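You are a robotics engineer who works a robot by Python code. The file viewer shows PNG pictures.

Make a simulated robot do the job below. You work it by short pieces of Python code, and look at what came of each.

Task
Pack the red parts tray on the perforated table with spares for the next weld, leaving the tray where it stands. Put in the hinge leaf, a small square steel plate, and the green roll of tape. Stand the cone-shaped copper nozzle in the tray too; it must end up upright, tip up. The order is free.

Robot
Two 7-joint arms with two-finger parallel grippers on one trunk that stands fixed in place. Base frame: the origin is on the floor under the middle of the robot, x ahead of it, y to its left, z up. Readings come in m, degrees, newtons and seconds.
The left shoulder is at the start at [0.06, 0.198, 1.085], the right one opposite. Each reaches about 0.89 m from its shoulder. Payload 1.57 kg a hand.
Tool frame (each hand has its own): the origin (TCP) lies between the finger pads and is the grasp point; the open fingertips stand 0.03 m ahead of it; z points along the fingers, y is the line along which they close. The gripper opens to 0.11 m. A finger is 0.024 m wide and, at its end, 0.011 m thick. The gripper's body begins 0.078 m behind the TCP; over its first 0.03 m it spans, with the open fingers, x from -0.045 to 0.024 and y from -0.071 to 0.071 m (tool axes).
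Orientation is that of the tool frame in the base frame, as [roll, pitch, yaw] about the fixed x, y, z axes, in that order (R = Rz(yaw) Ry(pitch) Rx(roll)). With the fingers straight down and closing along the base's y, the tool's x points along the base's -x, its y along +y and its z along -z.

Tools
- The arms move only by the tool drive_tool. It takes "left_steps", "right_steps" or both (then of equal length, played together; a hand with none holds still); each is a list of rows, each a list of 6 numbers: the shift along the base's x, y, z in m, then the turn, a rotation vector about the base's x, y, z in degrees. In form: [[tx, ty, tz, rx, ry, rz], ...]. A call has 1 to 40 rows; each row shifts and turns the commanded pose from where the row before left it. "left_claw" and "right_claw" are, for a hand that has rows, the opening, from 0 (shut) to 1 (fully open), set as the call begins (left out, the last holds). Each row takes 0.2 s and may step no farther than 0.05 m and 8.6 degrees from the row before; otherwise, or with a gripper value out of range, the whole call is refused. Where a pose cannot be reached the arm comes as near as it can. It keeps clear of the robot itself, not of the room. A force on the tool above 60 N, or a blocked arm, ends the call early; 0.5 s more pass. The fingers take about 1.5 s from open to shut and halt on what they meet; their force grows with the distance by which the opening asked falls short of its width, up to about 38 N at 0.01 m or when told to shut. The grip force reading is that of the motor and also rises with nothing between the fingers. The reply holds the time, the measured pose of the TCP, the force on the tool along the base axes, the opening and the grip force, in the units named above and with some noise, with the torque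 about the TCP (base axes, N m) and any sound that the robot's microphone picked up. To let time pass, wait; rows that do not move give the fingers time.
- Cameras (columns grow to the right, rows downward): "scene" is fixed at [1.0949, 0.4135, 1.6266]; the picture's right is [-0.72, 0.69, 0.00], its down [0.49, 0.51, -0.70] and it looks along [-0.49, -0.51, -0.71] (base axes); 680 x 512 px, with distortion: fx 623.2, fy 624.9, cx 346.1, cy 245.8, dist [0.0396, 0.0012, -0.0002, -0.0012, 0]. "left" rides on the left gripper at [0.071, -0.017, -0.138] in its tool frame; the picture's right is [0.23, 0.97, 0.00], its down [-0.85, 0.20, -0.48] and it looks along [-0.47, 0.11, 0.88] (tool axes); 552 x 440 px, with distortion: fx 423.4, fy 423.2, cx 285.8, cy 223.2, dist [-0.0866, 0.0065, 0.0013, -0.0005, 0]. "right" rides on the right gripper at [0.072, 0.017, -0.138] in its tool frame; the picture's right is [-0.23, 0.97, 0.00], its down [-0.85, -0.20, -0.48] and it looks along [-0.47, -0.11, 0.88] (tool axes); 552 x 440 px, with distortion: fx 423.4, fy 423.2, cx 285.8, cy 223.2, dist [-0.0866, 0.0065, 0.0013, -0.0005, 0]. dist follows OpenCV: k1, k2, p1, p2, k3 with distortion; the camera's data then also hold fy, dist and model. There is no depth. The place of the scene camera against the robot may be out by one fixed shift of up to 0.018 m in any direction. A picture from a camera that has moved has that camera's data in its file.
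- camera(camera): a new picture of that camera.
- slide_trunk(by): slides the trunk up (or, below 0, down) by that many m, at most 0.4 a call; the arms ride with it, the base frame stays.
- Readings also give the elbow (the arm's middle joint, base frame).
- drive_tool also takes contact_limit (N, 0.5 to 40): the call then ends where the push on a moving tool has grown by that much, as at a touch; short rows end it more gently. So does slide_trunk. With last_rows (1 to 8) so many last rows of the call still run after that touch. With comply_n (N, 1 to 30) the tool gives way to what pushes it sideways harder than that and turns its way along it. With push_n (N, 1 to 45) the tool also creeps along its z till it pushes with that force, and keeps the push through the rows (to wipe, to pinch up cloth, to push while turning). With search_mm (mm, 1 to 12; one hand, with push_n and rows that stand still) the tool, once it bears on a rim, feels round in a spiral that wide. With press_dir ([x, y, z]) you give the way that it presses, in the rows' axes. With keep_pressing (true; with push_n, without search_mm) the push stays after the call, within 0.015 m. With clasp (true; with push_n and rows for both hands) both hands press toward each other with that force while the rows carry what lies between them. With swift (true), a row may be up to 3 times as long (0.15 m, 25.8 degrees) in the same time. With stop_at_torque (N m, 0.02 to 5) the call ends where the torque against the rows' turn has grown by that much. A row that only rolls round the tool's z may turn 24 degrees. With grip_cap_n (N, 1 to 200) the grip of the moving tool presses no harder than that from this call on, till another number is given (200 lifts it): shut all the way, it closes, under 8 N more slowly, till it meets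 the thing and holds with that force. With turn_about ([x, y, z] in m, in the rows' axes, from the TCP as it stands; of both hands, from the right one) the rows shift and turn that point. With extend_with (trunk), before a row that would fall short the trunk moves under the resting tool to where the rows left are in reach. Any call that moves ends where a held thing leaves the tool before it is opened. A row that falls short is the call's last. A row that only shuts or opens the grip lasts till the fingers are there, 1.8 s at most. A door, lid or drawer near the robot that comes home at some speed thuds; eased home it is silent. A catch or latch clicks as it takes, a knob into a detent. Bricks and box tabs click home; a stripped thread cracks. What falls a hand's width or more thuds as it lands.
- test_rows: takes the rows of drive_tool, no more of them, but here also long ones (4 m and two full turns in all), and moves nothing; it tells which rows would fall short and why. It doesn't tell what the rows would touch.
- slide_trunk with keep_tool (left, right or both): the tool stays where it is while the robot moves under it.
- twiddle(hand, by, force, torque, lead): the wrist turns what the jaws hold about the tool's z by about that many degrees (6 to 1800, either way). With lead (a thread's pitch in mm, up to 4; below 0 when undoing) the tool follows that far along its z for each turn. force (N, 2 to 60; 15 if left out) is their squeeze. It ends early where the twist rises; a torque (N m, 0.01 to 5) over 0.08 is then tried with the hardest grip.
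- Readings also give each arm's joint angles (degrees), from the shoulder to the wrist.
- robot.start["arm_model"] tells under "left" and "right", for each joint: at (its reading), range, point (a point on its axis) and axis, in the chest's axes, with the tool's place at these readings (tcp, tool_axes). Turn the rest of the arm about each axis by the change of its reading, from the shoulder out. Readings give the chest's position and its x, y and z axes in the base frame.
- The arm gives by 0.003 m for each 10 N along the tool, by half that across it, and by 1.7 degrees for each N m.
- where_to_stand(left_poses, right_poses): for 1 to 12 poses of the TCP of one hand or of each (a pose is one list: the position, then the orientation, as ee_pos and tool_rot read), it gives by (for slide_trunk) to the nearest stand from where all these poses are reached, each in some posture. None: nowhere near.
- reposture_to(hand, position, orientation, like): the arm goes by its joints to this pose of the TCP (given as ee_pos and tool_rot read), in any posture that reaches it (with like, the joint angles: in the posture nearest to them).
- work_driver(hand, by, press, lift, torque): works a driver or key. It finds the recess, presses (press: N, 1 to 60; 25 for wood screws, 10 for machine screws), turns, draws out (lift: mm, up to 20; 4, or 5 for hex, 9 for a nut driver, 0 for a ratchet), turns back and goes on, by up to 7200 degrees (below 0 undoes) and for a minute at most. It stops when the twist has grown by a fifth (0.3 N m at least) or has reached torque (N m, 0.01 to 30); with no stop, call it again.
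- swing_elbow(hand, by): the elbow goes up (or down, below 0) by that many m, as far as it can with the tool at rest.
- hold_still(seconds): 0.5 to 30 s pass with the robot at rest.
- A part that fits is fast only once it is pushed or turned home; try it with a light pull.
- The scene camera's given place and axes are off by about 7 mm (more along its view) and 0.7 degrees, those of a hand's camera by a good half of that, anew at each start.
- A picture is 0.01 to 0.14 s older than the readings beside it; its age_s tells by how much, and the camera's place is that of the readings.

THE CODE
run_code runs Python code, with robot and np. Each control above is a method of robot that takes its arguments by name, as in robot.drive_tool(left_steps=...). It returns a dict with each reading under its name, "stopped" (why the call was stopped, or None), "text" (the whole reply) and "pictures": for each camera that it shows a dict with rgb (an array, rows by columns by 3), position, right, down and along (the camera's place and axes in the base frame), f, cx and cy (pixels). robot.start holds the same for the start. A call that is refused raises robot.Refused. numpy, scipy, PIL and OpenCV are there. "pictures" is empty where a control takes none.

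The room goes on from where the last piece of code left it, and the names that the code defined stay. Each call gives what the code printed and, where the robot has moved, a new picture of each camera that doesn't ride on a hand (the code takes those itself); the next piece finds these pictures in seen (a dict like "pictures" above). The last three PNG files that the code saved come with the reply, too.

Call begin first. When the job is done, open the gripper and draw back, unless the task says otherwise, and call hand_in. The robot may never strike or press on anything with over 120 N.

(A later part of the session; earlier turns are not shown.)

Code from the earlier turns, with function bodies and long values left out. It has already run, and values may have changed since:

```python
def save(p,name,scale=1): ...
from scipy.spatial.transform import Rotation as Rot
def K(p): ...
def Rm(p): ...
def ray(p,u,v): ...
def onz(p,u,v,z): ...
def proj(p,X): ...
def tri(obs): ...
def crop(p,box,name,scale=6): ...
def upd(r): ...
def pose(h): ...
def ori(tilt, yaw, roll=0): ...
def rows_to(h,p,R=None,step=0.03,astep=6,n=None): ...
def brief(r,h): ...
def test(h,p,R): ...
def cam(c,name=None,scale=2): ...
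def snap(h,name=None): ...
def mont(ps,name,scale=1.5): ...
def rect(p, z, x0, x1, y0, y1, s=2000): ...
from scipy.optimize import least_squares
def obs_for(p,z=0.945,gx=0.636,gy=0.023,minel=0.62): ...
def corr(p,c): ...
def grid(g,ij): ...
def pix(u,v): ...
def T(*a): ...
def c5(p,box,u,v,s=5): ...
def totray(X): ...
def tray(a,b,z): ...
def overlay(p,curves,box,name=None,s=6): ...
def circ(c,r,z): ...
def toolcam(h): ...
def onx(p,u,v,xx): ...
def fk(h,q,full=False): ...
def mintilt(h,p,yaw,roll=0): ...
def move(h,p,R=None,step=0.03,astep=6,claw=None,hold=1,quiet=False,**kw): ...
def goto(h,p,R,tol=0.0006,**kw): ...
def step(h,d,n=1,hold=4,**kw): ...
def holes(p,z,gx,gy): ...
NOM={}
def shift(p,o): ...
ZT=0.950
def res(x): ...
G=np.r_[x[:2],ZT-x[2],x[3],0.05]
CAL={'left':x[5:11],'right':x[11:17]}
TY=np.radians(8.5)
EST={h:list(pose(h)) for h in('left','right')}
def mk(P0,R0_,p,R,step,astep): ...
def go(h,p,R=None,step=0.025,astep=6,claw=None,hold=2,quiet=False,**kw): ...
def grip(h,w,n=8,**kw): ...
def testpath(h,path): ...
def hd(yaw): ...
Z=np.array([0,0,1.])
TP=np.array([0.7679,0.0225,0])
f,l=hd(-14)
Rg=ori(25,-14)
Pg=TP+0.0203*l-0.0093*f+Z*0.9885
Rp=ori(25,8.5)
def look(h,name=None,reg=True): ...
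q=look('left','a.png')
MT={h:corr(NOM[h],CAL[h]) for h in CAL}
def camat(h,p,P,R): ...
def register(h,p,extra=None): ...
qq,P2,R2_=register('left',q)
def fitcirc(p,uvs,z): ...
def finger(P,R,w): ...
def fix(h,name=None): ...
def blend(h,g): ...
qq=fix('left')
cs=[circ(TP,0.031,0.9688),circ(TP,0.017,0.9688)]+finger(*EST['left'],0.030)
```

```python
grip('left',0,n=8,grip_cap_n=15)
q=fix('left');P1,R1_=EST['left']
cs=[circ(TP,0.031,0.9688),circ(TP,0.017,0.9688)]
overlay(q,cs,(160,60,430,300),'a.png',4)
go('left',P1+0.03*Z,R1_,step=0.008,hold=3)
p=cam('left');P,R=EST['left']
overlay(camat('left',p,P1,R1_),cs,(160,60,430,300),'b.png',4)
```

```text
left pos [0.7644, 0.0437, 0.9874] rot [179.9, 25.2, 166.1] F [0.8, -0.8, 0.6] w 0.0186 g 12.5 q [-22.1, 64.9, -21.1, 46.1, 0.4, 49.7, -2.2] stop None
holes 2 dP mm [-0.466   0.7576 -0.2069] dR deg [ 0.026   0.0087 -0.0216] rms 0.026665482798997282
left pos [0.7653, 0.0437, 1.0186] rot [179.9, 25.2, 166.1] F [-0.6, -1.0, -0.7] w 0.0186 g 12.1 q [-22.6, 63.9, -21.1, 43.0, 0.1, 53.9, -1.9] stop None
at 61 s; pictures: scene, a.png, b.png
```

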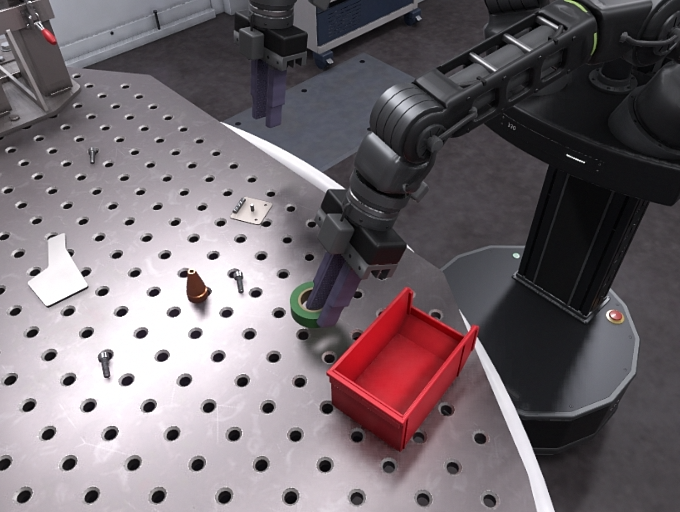

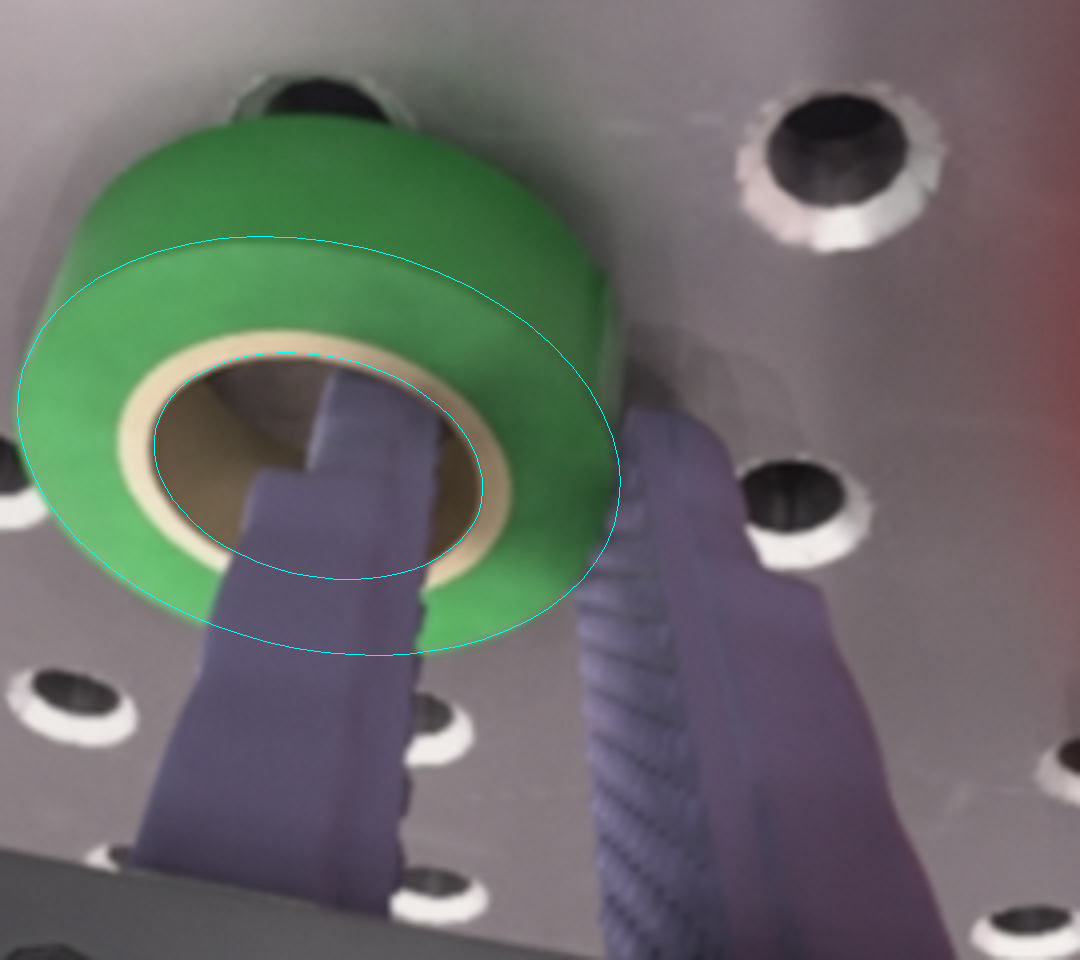

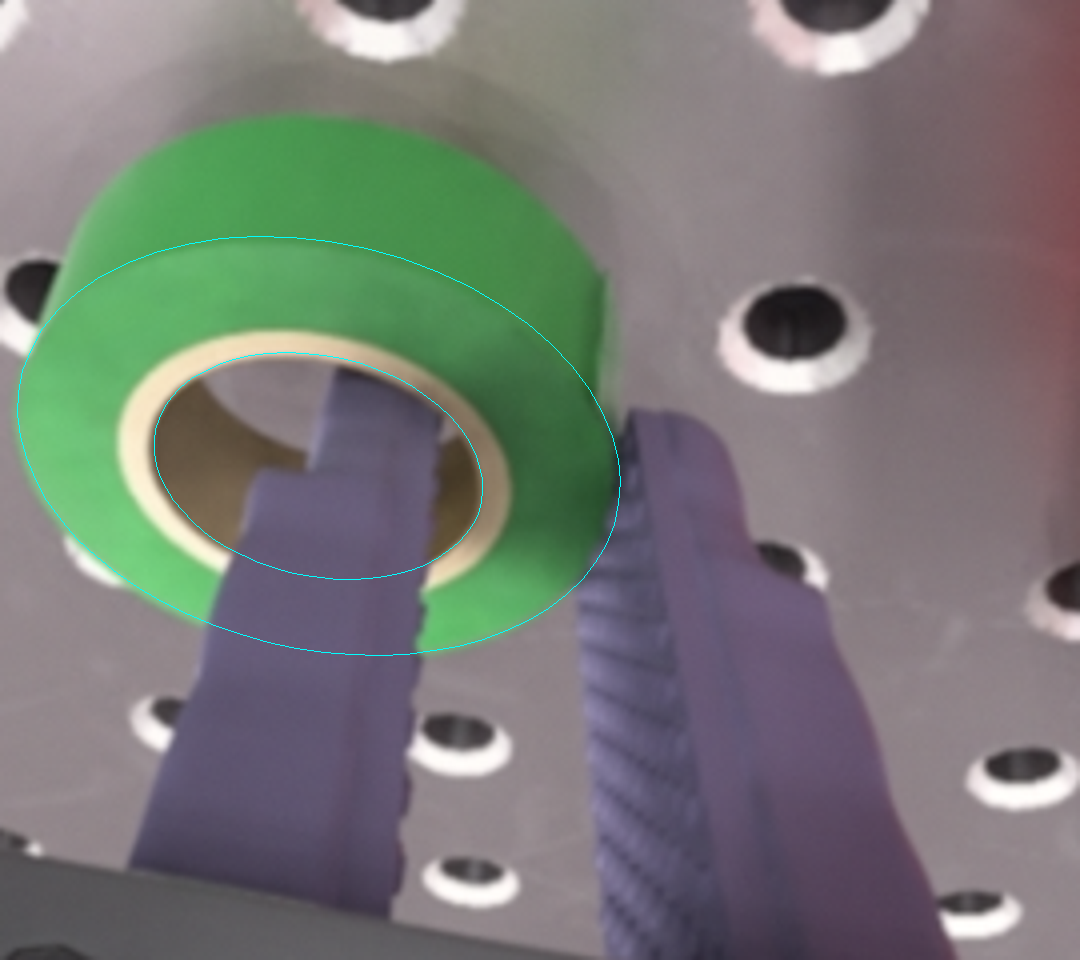

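```python
tape_t=R1_.inv().apply(np.r_[TP[:2]+0.0003,ZT]-P1)  # bottom centre in tool frame
print(tape_t)
def place_pose(obj_t,target,R): return np.array(target)-R.apply(obj_t)
go('left',np.array([0.735,0.045,1.078]),Rg,step=0.015)
Pa=place_pose(tape_t,tray(-0.085,-0.0075,1.038),Rp);print(Pa,totray(Pa))
go('left',Pa,Rp,step=0.015,astep=4)
q=fix('left')
def traycurves():
    cs=[[tray(-0.132,-0.045,0.9525),tray(-0.001,-0.045,0.9525),tray(-0.001,0.045,0.9525),tray(-0.132,0.045,0.9525),tray(-0.132,-0.045,0.9525)],
        [tray(-0.15,-0.0459,1.0225),tray(0,-0.0459,1.0225),tray(0,0.0459,1.0225),tray(-0.15,0.0459,1.0225)],
        [tray(-0.158,-0.0427,1.014),tray(-0.158,-0.0427,0.9855),tray(-0.158,0.0427,0.9855),tray(-0.158,0.0427,1.014)]]
    out=[]
    for c in cs:
        c=np.array(c);out.append(np.vstack([np.linspace(c[i],c[i+1],10) for i in range(len(c)-1)]))
    return out
P,R=EST['left'];tc=P+R.apply(tape_t);print('tape in tray frame',totray(tc))
overlay(q,traycurves()+[circ(tc,0.031,tc[2]+0.019)],(0,0,552,330),'a.png',2)
```

```text
[ 0.0085 -0.0207  0.0387]
left pos [0.7341, 0.0439, 1.0777] rot [179.9, 25.1, 166.0] F [-0.1, -1.0, -0.4] w 0.0186 g 12.5 q [-27.4, 53.9, -22.2, 52.2, -1.5, 55.5, -0.6] stop None
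[0.7334 0.1724 1.0767] [-0.0936  0.0132  1.0767]
left pos [0.7319, 0.1718, 1.0763] rot [179.8, 24.9, -171.4] F [0.8, -0.4, -0.5] w 0.0186 g 12.3 q [-26.0, 48.8, -32.3, 59.7, -2.1, 53.0, 13.5] stop None
holes 11 dP mm [-0.5955  0.7083  0.3769] dR deg [0.0914 0.0987 0.2167] rms 0.1775982425779728
tape in tray frame [-0.0856 -0.0066  1.0383]
at 65 s; pictures: scene, a.png
```

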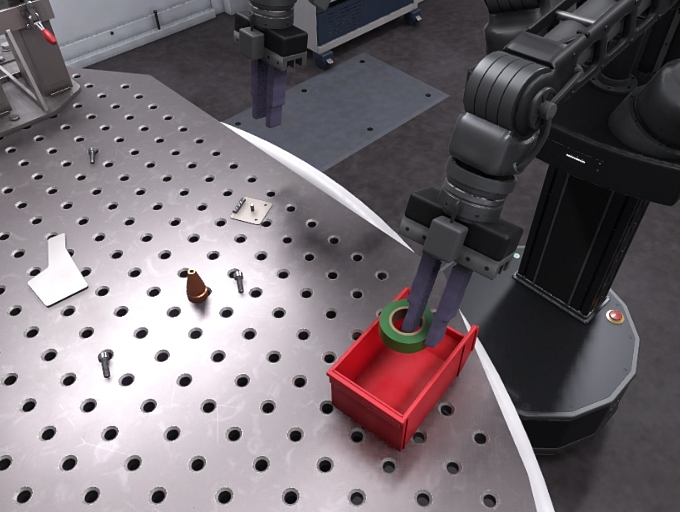

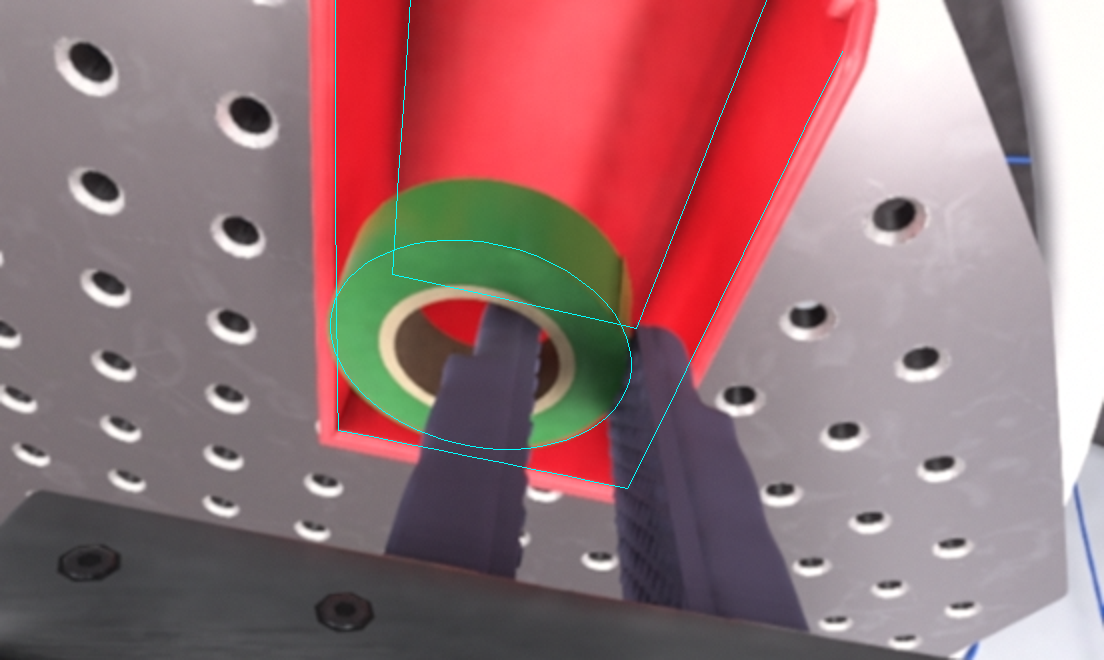

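```python
r=go('left',place_pose(tape_t,tray(-0.075,-0.008,0.975),Rp),Rp,step=0.004,contact_limit=3)
q=fix('left')
P,R=EST['left'];tc=P+R.apply(tape_t);print('tape in tray frame',totray(tc))
overlay(q,traycurves()+[circ(tc,0.031,tc[2]+0.019)],(0,0,552,330),'a.png',2)
```

```text
left pos [0.743, 0.1718, 1.0142] rot [-179.8, 25.1, -171.2] F [0.2, -0.5, 0.0] w 0.0188 g 12.1 q [-23.3, 53.3, -30.9, 62.1, -1.3, 45.4, 13.7] stop None
no holes
tape in tray frame [-0.075  -0.0082  0.9751]
at 69 s; pictures: scene, a.png
```

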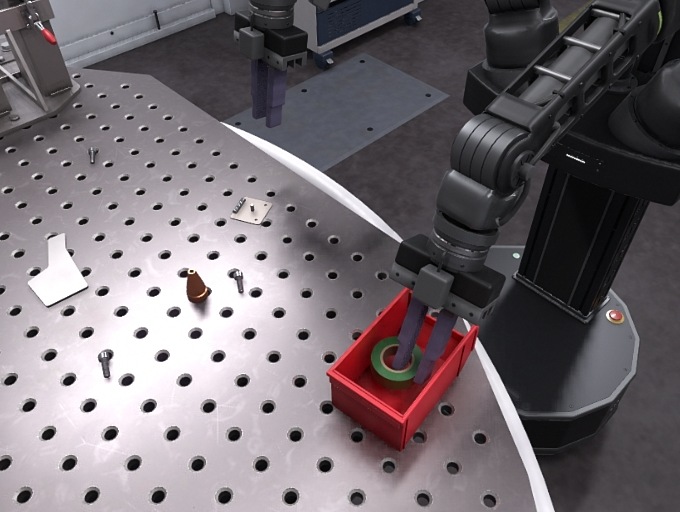

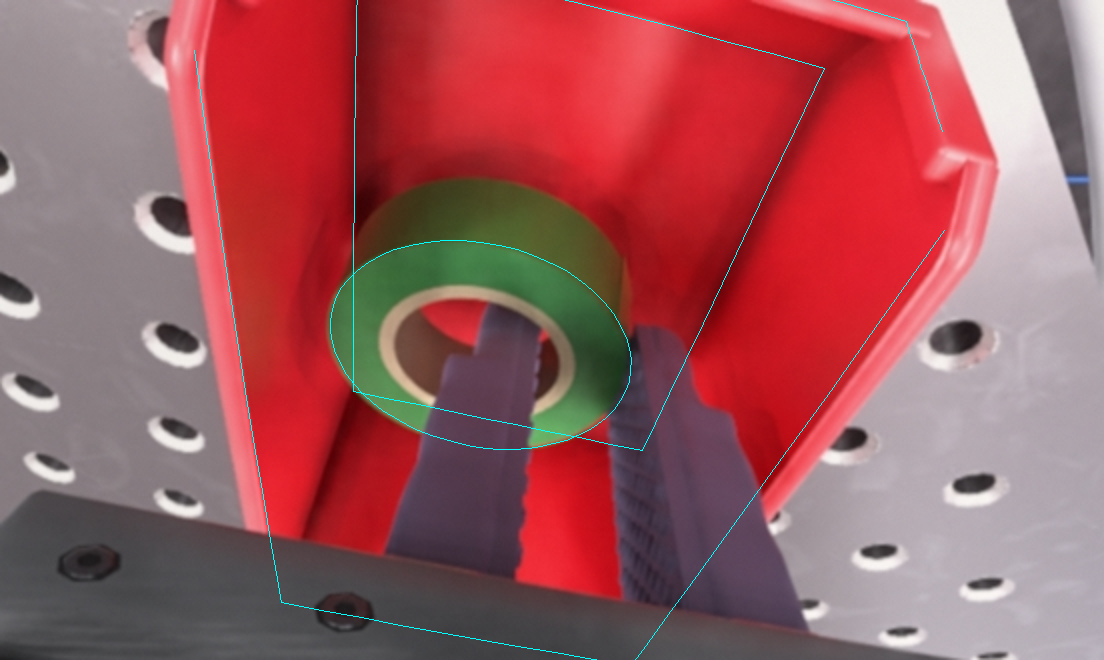

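```python
r=go('left',place_pose(tape_t,tray(-0.037,-0.008,0.959),Rp),Rp,step=0.003,contact_limit=3)
r=go('left',place_pose(tape_t,tray(-0.037,-0.008,0.949),Rp),Rp,step=0.001,contact_limit=2.5)
q=fix('left')
P,R=EST['left'];tc=P+R.apply(tape_t);print('tape in tray frame',totray(tc))
overlay(q,traycurves()+[circ(tc,0.031,tc[2]+0.019)],(0,0,552,330),'a.png',2)
```

```text
left pos [0.7808, 0.1789, 0.9981] rot [-179.8, 25.1, -171.2] F [0.7, -0.3, -0.7] w 0.0188 g 12.3 q [-16.6, 63.1, -28.7, 44.4, 0.4, 51.8, 12.2] stop None
left pos [0.7813, 0.176, 0.9919] rot [-179.8, 25.1, -171.2] F [0.1, -0.1, 0.8] w 0.0188 g 12.6 q [-16.5, 63.5, -28.6, 44.7, 0.4, 51.0, 12.3] stop stopped in row 11 (left hand): the force on the tool changed by as much as was asked; the commanded pose now lies on the row's line, as far along as the tool got
no holes
tape in tray frame [-0.037  -0.0111  0.9533]
at 75 s; pictures: scene, a.png
```

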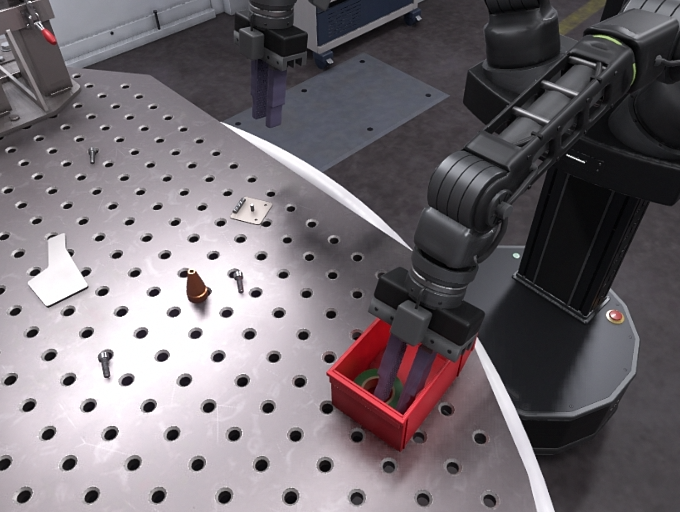

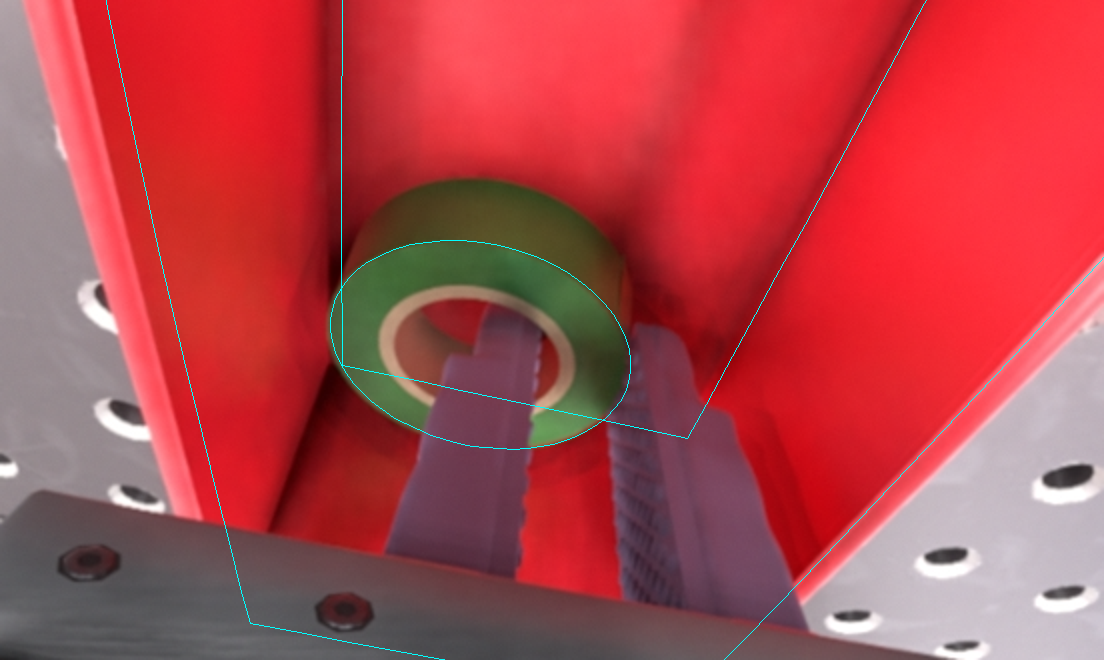

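```python
def go(h,p,R=None,step=0.025,astep=6,claw=None,hold=2,quiet=False,**kw):
    E=EST[h];p=np.array(p,float);rows=mk(E[0],E[1],p,R,step,astep)+[[0]*6]*hold
    a={h+'_steps':rows}
    if claw is not None: a[h+'_claw']=claw
    r=upd(robot.drive_tool(**a,**kw))
    if r['stopped']:
        P,RR=pose(h);d=p-E[0];t=np.clip((P-E[0])@d/(d@d+1e-12),0,1)
        E[0]=E[0]+t*d
        if R is not None: E[1]=Rot.from_rotvec(t*(R*E[1].inv()).as_rotvec())*E[1]
    else:
        E[0]=p
        if R is not None: E[1]=R
    blend(h,0.1)
    if not quiet: brief(r,h)
    ex=[l for l in r['text'].split('\n') if not l.startswith(('time','left_','right_','trunk travel','chest','stopped')) and 'joints allow' not in l]
    if ex: print('  NOTE',ex)
    return r
EST['left']=[place_pose(tape_t,tray(-0.037,-0.0085,0.953),Rp),Rp]
grip('left',0.0255,n=6)
P=EST['left'][0].copy()
go('left',P+0.022*Z,Rp,step=0.003,contact_limit=3)
q=fix('left');save(q,'a.png',2)
```

```text
left pos [0.781, 0.1764, 0.992] rot [-179.8, 25.1, -171.2] F [-0.8, 0.3, 0.5] w 0.0256 g 0.1 q [-16.5, 63.5, -28.6, 44.8, 0.3, 51.1, 12.3] stop None
left pos [0.7815, 0.1773, 1.0124] rot [-179.8, 25.1, -171.2] F [-0.1, -0.4, 0.9] w 0.0256 g 0.1 q [-16.7, 62.7, -28.6, 42.5, 0.2, 54.1, 12.2] stop None
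holes 1 dP mm [-0.3391  0.1115 -0.141 ] dR deg [-0.0082  0.0149  0.0311] rms 0.02532013168377034
at 79 s; pictures: scene, a.png
```

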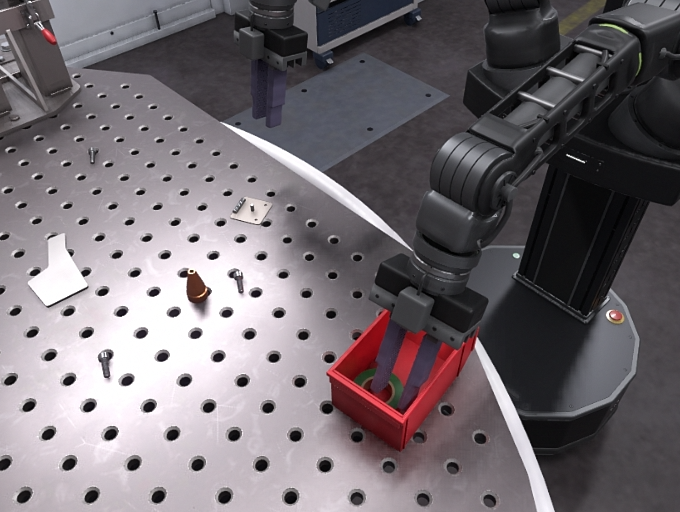

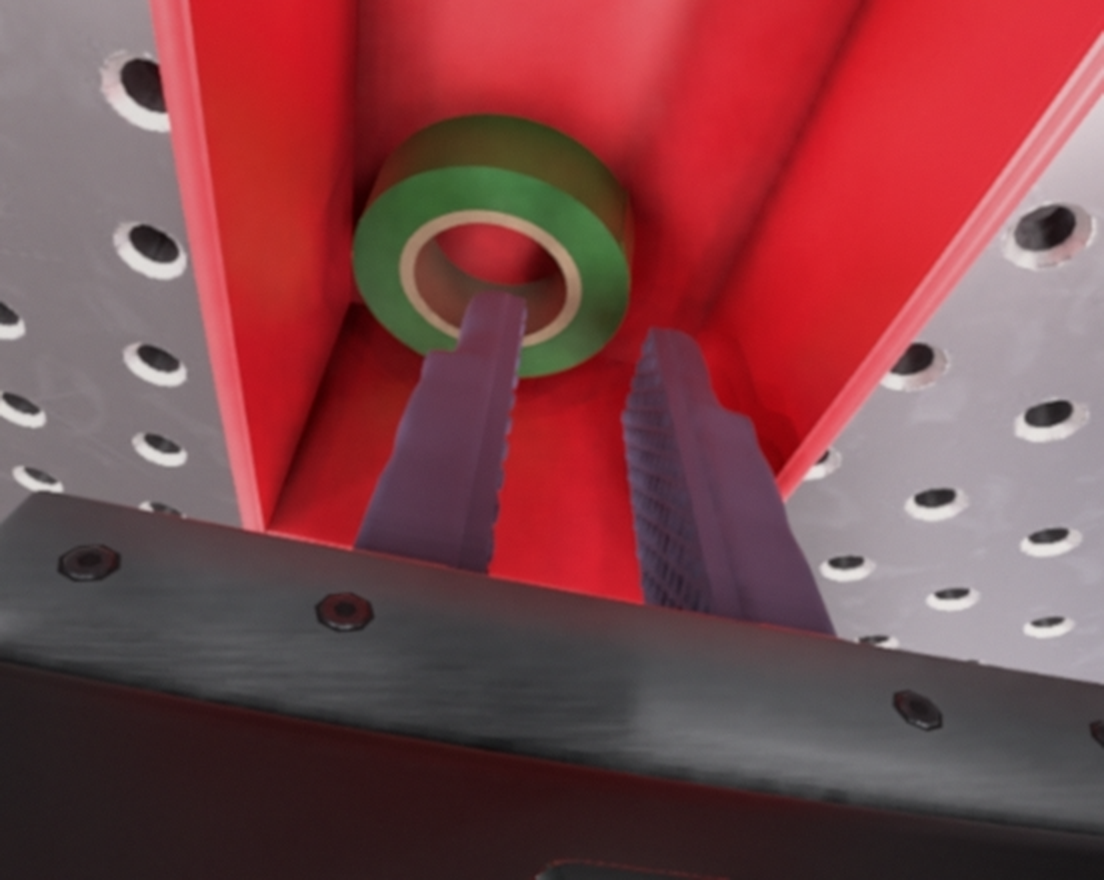

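```python
go('left',tray(-0.10,0.004,1.075),Rp,step=0.012)
go('left',np.array([0.62,0.20,1.10]),ori(20,5))
for tl in(9,12,15):
    print('left tilt',tl)
    Rr=ori(tl,8.5)
    testpath('left',[(tray(-0.2,0,1.03),Rr),(tray(-0.11,0,1.03),Rr),(tray(-0.11,-0.016,1.0),Rr),(tray(-0.11,-0.016,0.984),Rr)])
HS=np.array([0.6908,-0.212,0])
def lean(R,t,dirn): return Rot.from_rotvec(-np.radians(t)*hd(dirn)[1])*R
for tl in(0,2,4):
    Rh=lean(ori(0,-63.3),tl,0)
    print('right lean',tl)
    testpath('right',[(HS+[-0.04,0,1.02],Rh),(HS+[0,0,1.003],Rh),(HS+[0,0,0.983],Rh)])
```

```text
left pos [0.7293, 0.1622, 1.076] rot [-179.8, 25.1, -171.2] F [0.6, -0.6, 0.6] w 0.0256 g 0.1 q [-27.0, 48.1, -31.6, 61.6, -3.4, 51.9, 15.2] stop None
left pos [0.6199, 0.1991, 1.1011] rot [-179.7, 20.1, -174.9] F [0.3, -0.3, 0.1] w 0.0256 g 0.1 q [-34.6, 26.5, -34.6, 88.2, -9.7, 50.5, 11.9] stop None
left tilt 9
6 every row is in reach
left tilt 12
6 every row is in reach
left tilt 15
6 every row is in reach
right lean 0
6 right hand would fall short: row 5 (row 5: joint 6 at its end (1 is at the shoulder); short by 0.01 m and 0.0 degrees; another posture of the arm reaches the last pose; with extend_with the robot looks for a place from which the rows are in reach)
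right lean 2
6 every row is in reach
right lean 4
6 every row is in reach
at 82 s; pictures: scene
```

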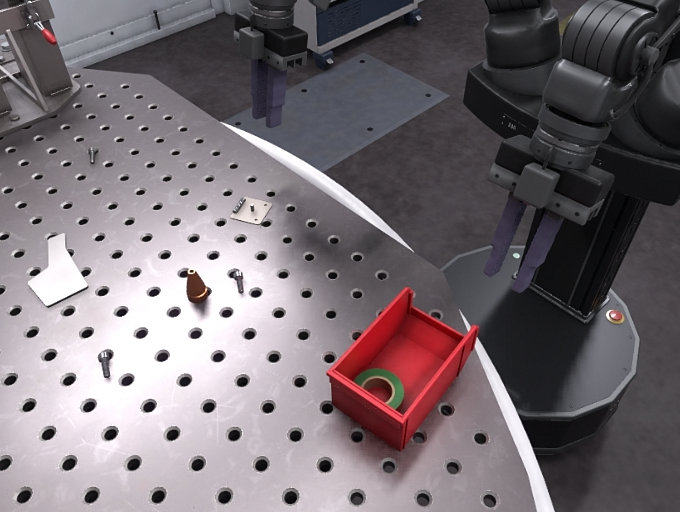

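```python
Rh3=lean(ori(0,-63.3),3,0);Rh=lean(ori(0,-63.3),1,0)
def tip_pose(T,R): return np.array(T)-R.apply([0,0,0.03])
go('right',tip_pose(HS+[-0.04,-0.01,1.0],Rh3),Rh3,claw=0.020/0.11)
go('right',tip_pose(HS+[0,0,0.970],Rh3),Rh3,step=0.012)
q=fix('right')
def hingecurves(c,yaw,z):
    f,l=hd(yaw);c=np.r_[c[:2],z]
    sq=[c+0.027*(a*f+b*l) for a,b in[(1,1),(1,-1),(-1,-1),(-1,1),(1,1)]]
    return [sq,circ(c,0.003,z),circ(c,0.003,z+0.0113)]
overlay(q,hingecurves(HS,-63.3,0.9516)+finger(*EST['right'],0.02),(150,30,420,290),'a.png',4)
```

```text
right pos [0.649, -0.2222, 1.0308] rot [177.4, 1.3, 116.7] F [-0.5, -0.2, 0.2] w 0.0202 g 0.0 q [-20.3, 48.5, -33.8, 61.1, 5.1, 71.4, 58.6] stop None
right pos [0.6908, -0.2104, 1.0005] rot [177.4, 1.3, 116.8] F [-0.6, -0.5, -0.2] w 0.0202 g 0.1 q [-14.1, 60.4, -31.5, 43.3, 7.3, 76.5, 59.4] stop None
holes 5 dP mm [0.2118 0.1327 0.5461] dR deg [-0.0009  0.0241  0.1467] rms 0.25141703079162336
at 87 s; pictures: scene, a.png
```

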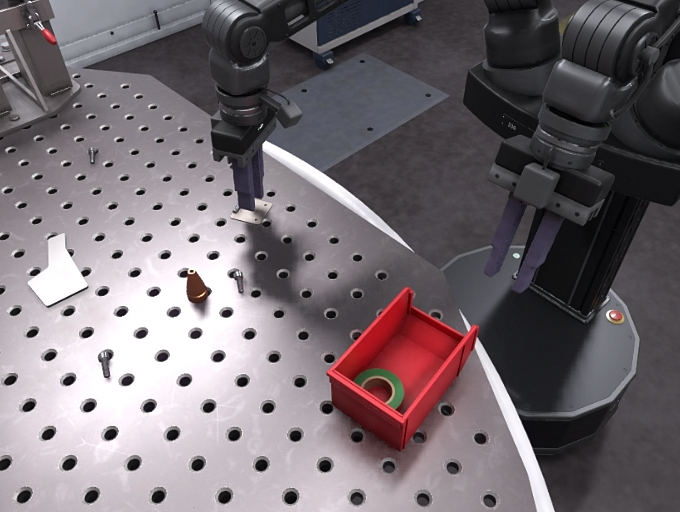

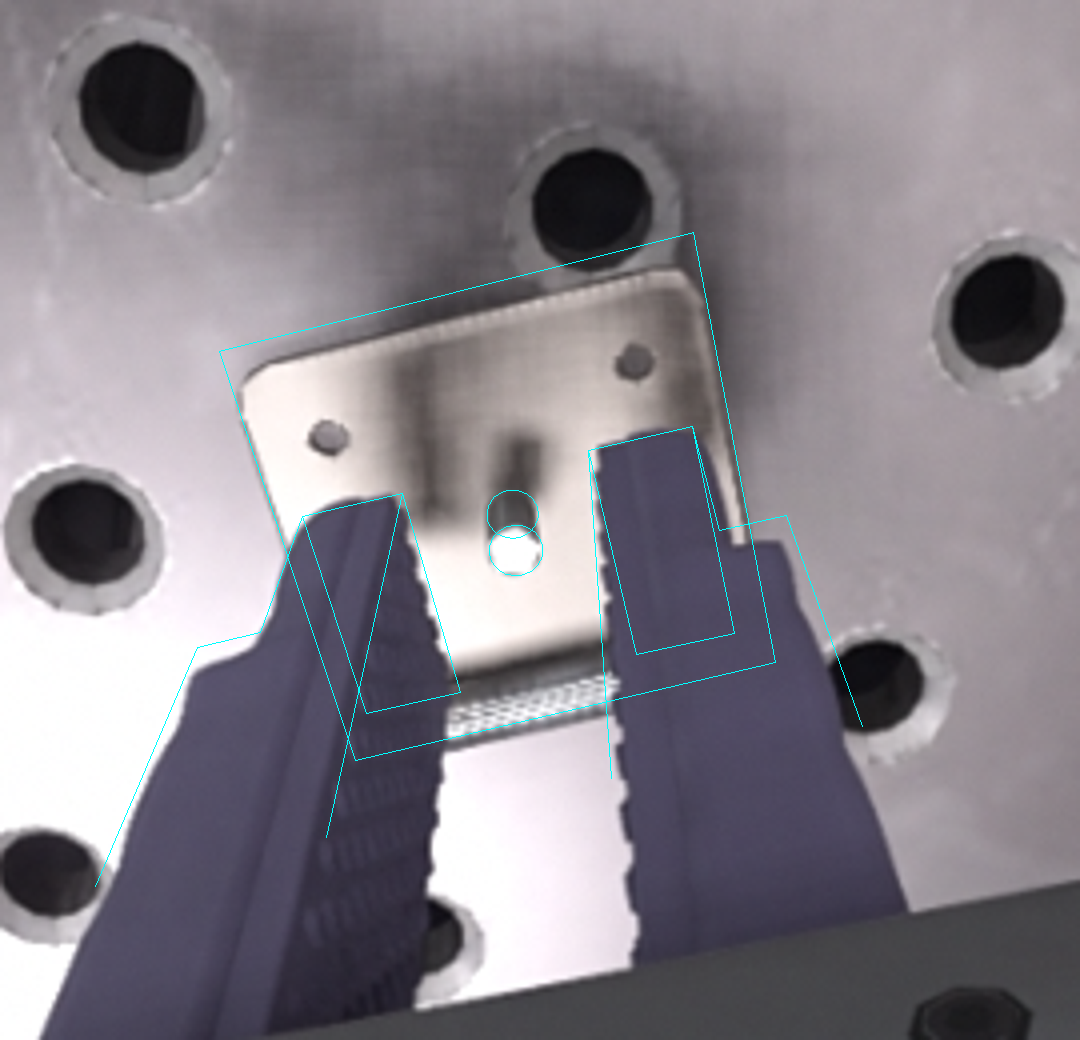

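```python
go('right',tip_pose(HS+[0,0,0.9538],Rh),Rh,step=0.002,contact_limit=3)
q=fix('right');print(EST['right'][0]+EST['right'][1].apply([0,0,0.03]))
grip('right',0,n=8,grip_cap_n=25)
q=fix('right');PH,RH=EST['right']
overlay(q,hingecurves(HS,-63.3,0.9516),(150,50,420,290),'a.png',3)
go('right',PH+[-0.008,0,0.015],RH,step=0.005,hold=3)
p=cam('right')
overlay(camat('right',p,PH,RH),hingecurves(HS,-63.3,0.9516),(150,50,420,290),'b.png',3)
```

```text
right pos [0.69, -0.211, 0.9826] rot [178.9, 0.6, 116.8] F [-0.7, 0.3, 0.5] w 0.0202 g 0.1 q [-12.6, 63.4, -31.1, 40.2, 7.6, 78.0, 59.5] stop None
holes 3 dP mm [-0.5808  0.8202 -0.082 ] dR deg [0.0141 0.0235 0.1103] rms 0.04733169810607997
[ 0.6902 -0.2111  0.9536]
right pos [0.6912, -0.2108, 0.9838] rot [179.4, 0.7, 116.8] F [1.3, 0.0, 3.1] w 0.0048 g 23.6 q [-12.1, 64.4, -31.0, 38.1, 7.6, 79.4, 59.7] stop None
holes 4 dP mm [ 0.386  -0.1479 -0.1923] dR deg [-0.0348  0.0677  0.0526] rms 0.13485951060868523
right pos [0.6829, -0.2099, 0.9972] rot [179.4, 0.6, 116.8] F [1.5, -0.7, -0.6] w 0.0048 g 23.6 q [-14.0, 60.8, -31.4, 43.0, 7.0, 78.5, 59.5] stop None
at 93 s; pictures: scene, a.png, b.png
```

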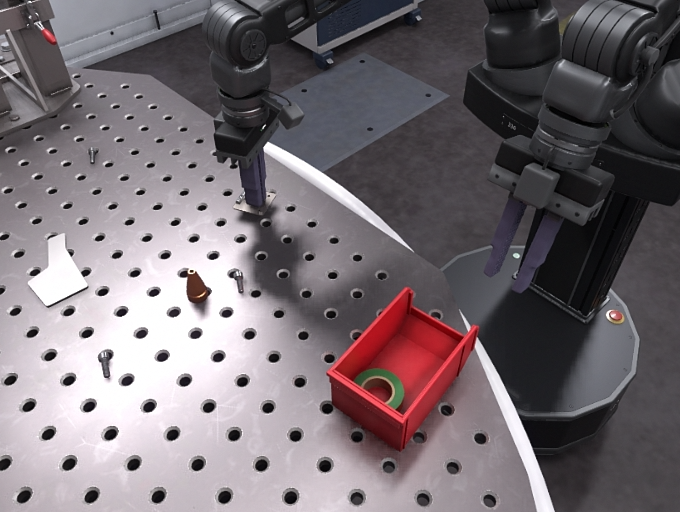

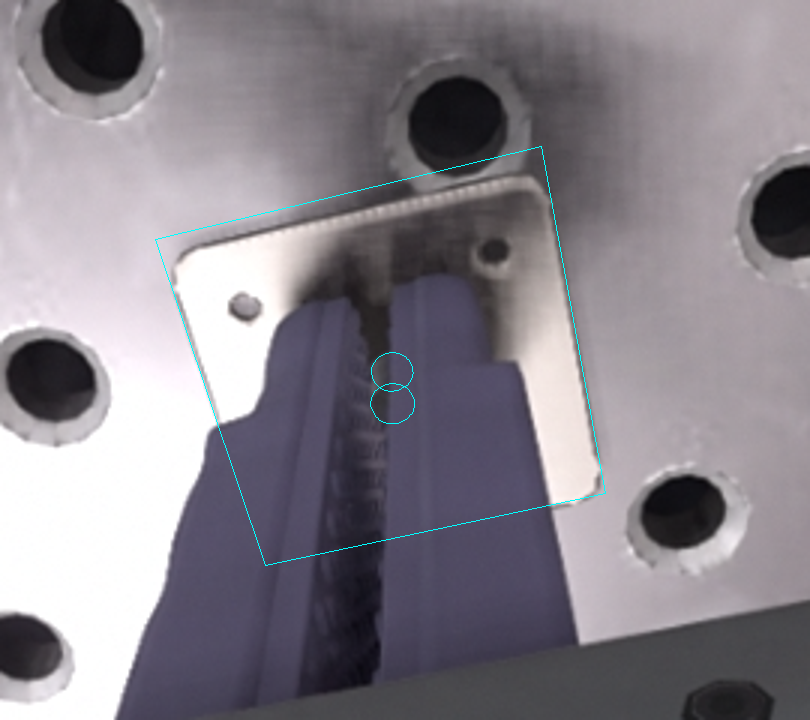

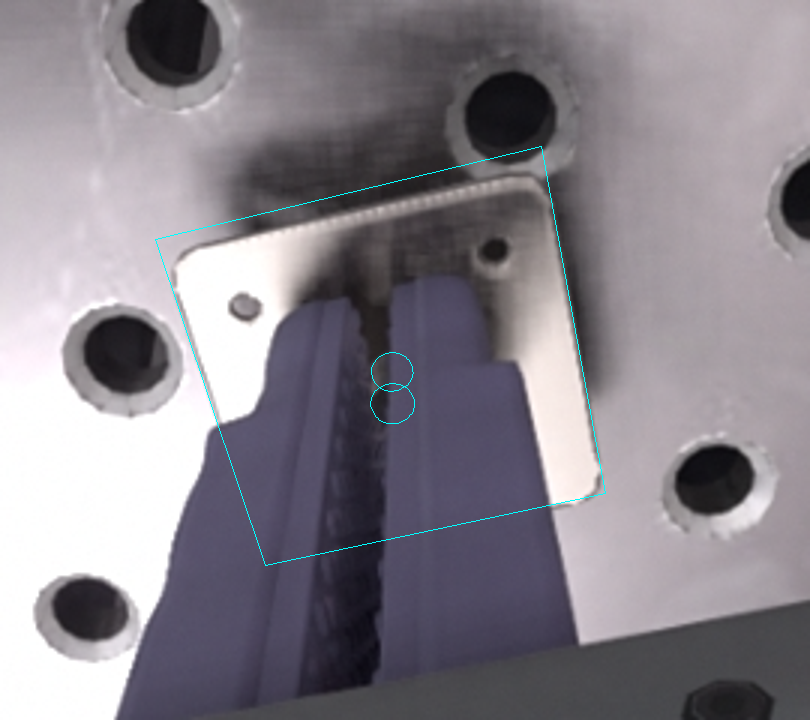

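```python
HO=np.array([0.645,-0.025,0]);Rho=ori(0,-10)
go('right',tip_pose([0.65,-0.19,0.985],RH),RH,step=0.015)
go('right',tip_pose(HO+[0,0,0.975],Rho),Rho,step=0.015,astep=5)
go('right',tip_pose(HO+[0,0,0.960],Rho),Rho,step=0.005)
r=go('right',tip_pose(HO+[0,0,0.950],Rho),Rho,step=0.001,contact_limit=2.5)
q=fix('right');print(EST['right'][0]+EST['right'][1].apply([0,0,0.03]))
overlay(q,hingecurves(HO,-10,0.9516),(150,50,420,290),'a.png',3)
```

```text
right pos [0.6486, -0.1905, 1.0143] rot [179.4, 0.6, 116.8] F [-0.1, -0.1, -0.5] w 0.0048 g 23.6 q [-21.4, 51.9, -32.7, 59.0, 5.2, 72.9, 61.6] stop None
right pos [0.6438, -0.0247, 1.0036] rot [179.8, 0.3, 169.9] F [0.9, -0.3, 0.3] w 0.0048 g 23.3 q [-27.5, 61.6, -19.7, 48.3, -1.9, 77.0, 27.5] stop None
right pos [0.6437, -0.0252, 0.9904] rot [179.8, 0.3, 169.9] F [-0.4, -0.6, -0.8] w 0.0048 g 23.5 q [-27.2, 61.9, -19.7, 50.2, -1.9, 74.9, 27.5] stop None
right pos [0.6443, -0.0239, 0.9828] rot [179.8, 0.3, 169.9] F [-0.3, -0.1, -0.8] w 0.0048 g 23.4 q [-27.1, 62.6, -19.6, 50.2, -1.9, 74.2, 27.5] stop stopped in row 11 (right hand): the force on the tool changed by as much as was asked; the commanded pose now lies on the row's line, as far along as the tool got
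holes 4 dP mm [0.288  1.0642 0.4396] dR deg [ 0.1383 -0.0484 -0.1679] rms 0.14930853679018277
[ 0.6452 -0.0237  0.9532]
at 101 s; pictures: scene, a.png
```

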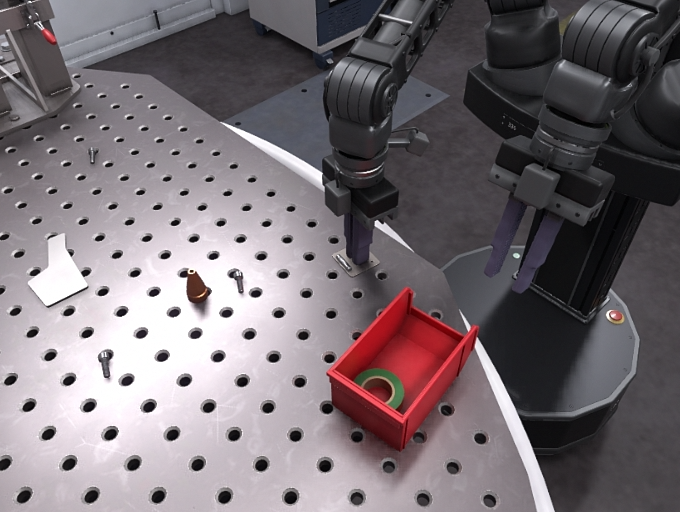

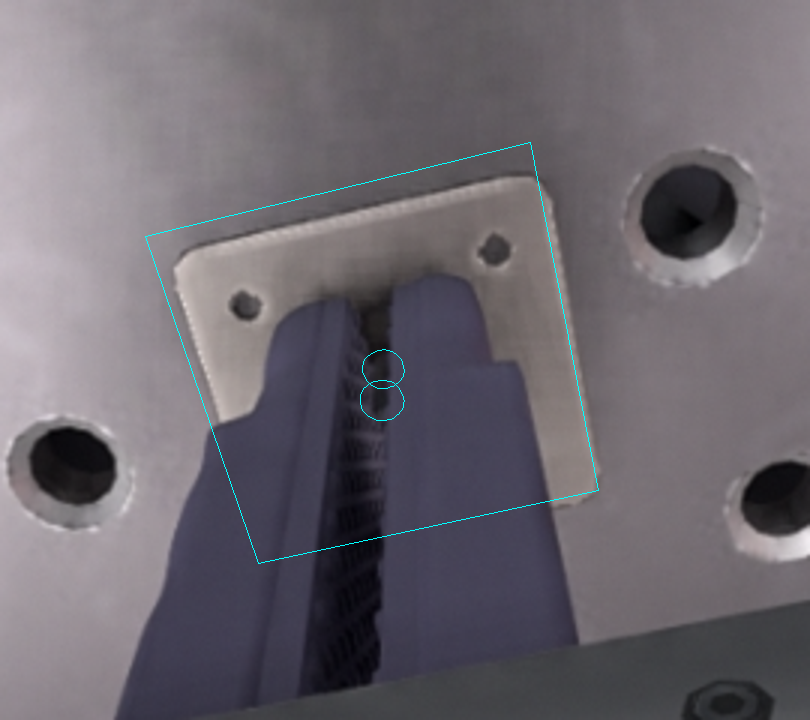

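```python
grip('right',0.022,n=6)
P,R=EST['right'];go('right',P+[-0.003,0,0.022],R,step=0.006)
go('right',[0.62,-0.05,1.05],ori(8,-5),step=0.02)
go('right',[0.62,-0.28,1.08],ori(20,0),step=0.03)
HO2=np.array([0.6455,-0.0238,0]);Rl=ori(11,-10)
go('left',[0.60,0.06,1.09],ori(15,-5),claw=0.022/0.11)
go('left',tip_pose(HO2+[-0.012,0,1.0],Rl),Rl)
q=fix('left');qa=q
overlay(q,hingecurves(HO2,-10,0.9516)+finger(*EST['left'],0.022),(150,0,420,290),'a.png',4)
```

```text
right pos [0.6444, -0.0242, 0.9834] rot [179.9, 0.2, 169.9] F [0.7, 0.4, 0.2] w 0.0219 g 0.1 q [-27.0, 62.5, -19.6, 50.2, -1.9, 74.3, 27.5] stop None
right pos [0.6412, -0.0249, 1.0047] rot [179.9, 0.3, 169.9] F [0.6, 0.0, 0.2] w 0.0219 g 0.1 q [-27.8, 60.6, -19.7, 50.1, -2.2, 76.3, 27.7] stop None
right pos [0.6182, -0.0509, 1.0485] rot [-179.8, 8.0, 175.1] F [0.3, 0.1, -0.3] w 0.0219 g 0.1 q [-33.8, 45.0, -22.0, 71.1, -7.7, 64.8, 24.8] stop None
right pos [0.6183, -0.2807, 1.0791] rot [-179.8, 20.0, -180.0] F [-0.6, -0.2, 0.0] w 0.0219 g 0.1 q [-17.1, 23.1, -24.7, 88.7, -10.7, 48.5, -2.0] stop None
left pos [0.6011, 0.0577, 1.0906] rot [-179.7, 14.9, 175.2] F [-0.7, 0.5, 0.0] w 0.0219 g 0.0 q [-41.1, 34.6, -27.5, 82.9, -8.2, 57.2, 15.5] stop None
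left pos [0.6273, -0.023, 1.0291] rot [-179.8, 11.0, 169.8] F [-0.1, 0.2, -0.2] w 0.0219 g 0.0 q [-37.6, 51.7, -21.8, 66.7, -4.3, 60.7, 14.1] stop None
holes 8 dP mm [-0.0829 -0.2169  0.7114] dR deg [-0.0316  0.0156 -0.0814] rms 0.09954996529773336
at 112 s; pictures: scene, a.png
```

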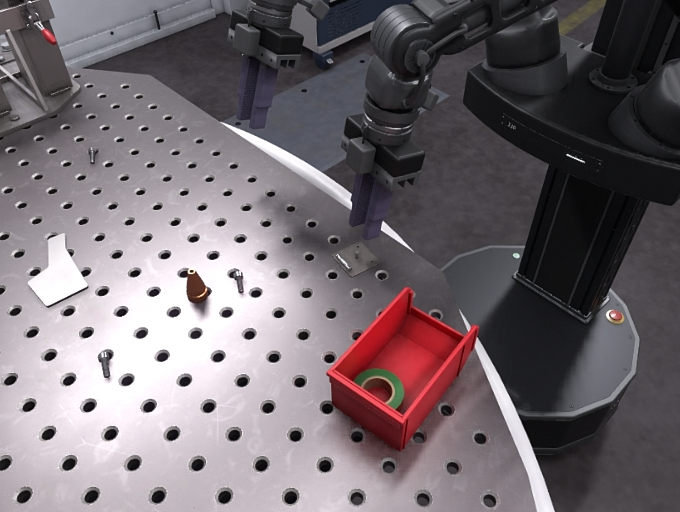

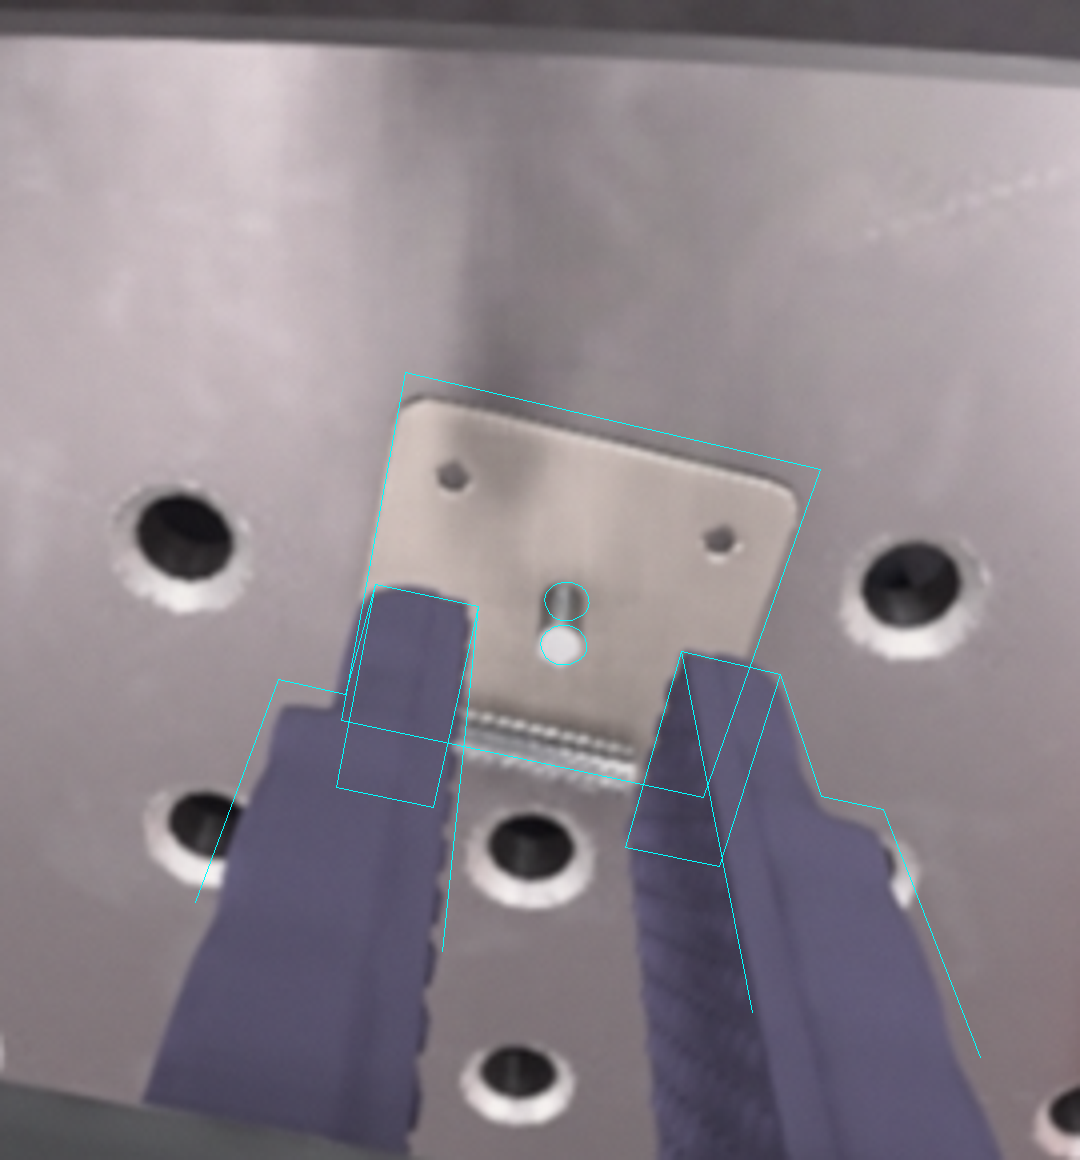

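```python
f,l=hd(-10);HO2=np.array([0.6455,-0.0241,0])
go('left',tip_pose(HO2+0.002*f+0.967*Z,Rl),Rl,step=0.01)
q=fix('left')
go('left',tip_pose(HO2+0.002*f+0.9555*Z,Rl),Rl,step=0.002,contact_limit=3)
q=fix('left');print(EST['left'][0]+EST['left'][1].apply([0,0,0.03]))
grip('left',0,n=8,grip_cap_n=25)
q=fix('left');PH,RH=EST['left']
def hingecurves(c,yaw,z):
    f,l=hd(yaw);c=np.r_[c[:2],z]
    sq=[c+a*f+0.026*b*l for a,b in[(.027,1),(.027,-1),(-.024,-1),(-.024,1),(.027,1)]]
    return [sq,circ(c-0.0123*f+0.018*l,0.002,z),circ(c-0.0123*f-0.018*l,0.002,z)]
overlay(q,hingecurves(HO2,-10,0.9516),(150,50,420,290),'a.png',3)
go('left',PH+[0,0,0.02],RH,step=0.005,hold=3)
p=cam('left')
overlay(camat('left',p,PH,RH),hingecurves(HO2,-10,0.9516),(150,50,420,290),'b.png',3)
```

```text
left pos [0.6411, -0.0234, 0.996] rot [-179.9, 11.0, 169.8] F [-0.2, -0.3, -0.1] w 0.0219 g 0.1 q [-35.2, 56.1, -21.1, 64.2, -3.8, 58.3, 13.4] stop None
holes 7 dP mm [-0.1313 -0.1736 -0.1374] dR deg [-0.0027 -0.0685 -0.1101] rms 0.2332407513210904
left pos [0.6423, -0.0241, 0.984] rot [-179.9, 11.0, 170.4] F [0.1, 0.3, 0.2] w 0.0219 g 0.1 q [-35.0, 57.1, -21.2, 64.6, -3.7, 57.1, 14.0] stop None
holes 6 dP mm [ 0.5166 -0.3062 -0.1663] dR deg [-0.0926  0.0785  0.2249] rms 0.17108644675495396
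[ 0.648  -0.0248  0.9552]
left pos [0.6418, -0.0241, 0.9844] rot [-179.8, 11.0, 170.4] F [-0.1, 0.2, 0.1] w 0.0047 g 23.7 q [-35.0, 56.8, -21.1, 65.0, -3.7, 56.9, 14.0] stop None
holes 6 dP mm [-0.4681 -0.156   0.487 ] dR deg [-0.0585  0.0133  0.0499] rms 0.0658574997179203
left pos [0.6417, -0.0242, 1.0042] rot [-179.8, 11.1, 170.4] F [0.0, 0.1, -0.2] w 0.0047 g 23.8 q [-35.4, 55.7, -21.1, 63.5, -3.9, 59.4, 13.9] stop None
at 120 s; pictures: scene, a.png, b.png
```

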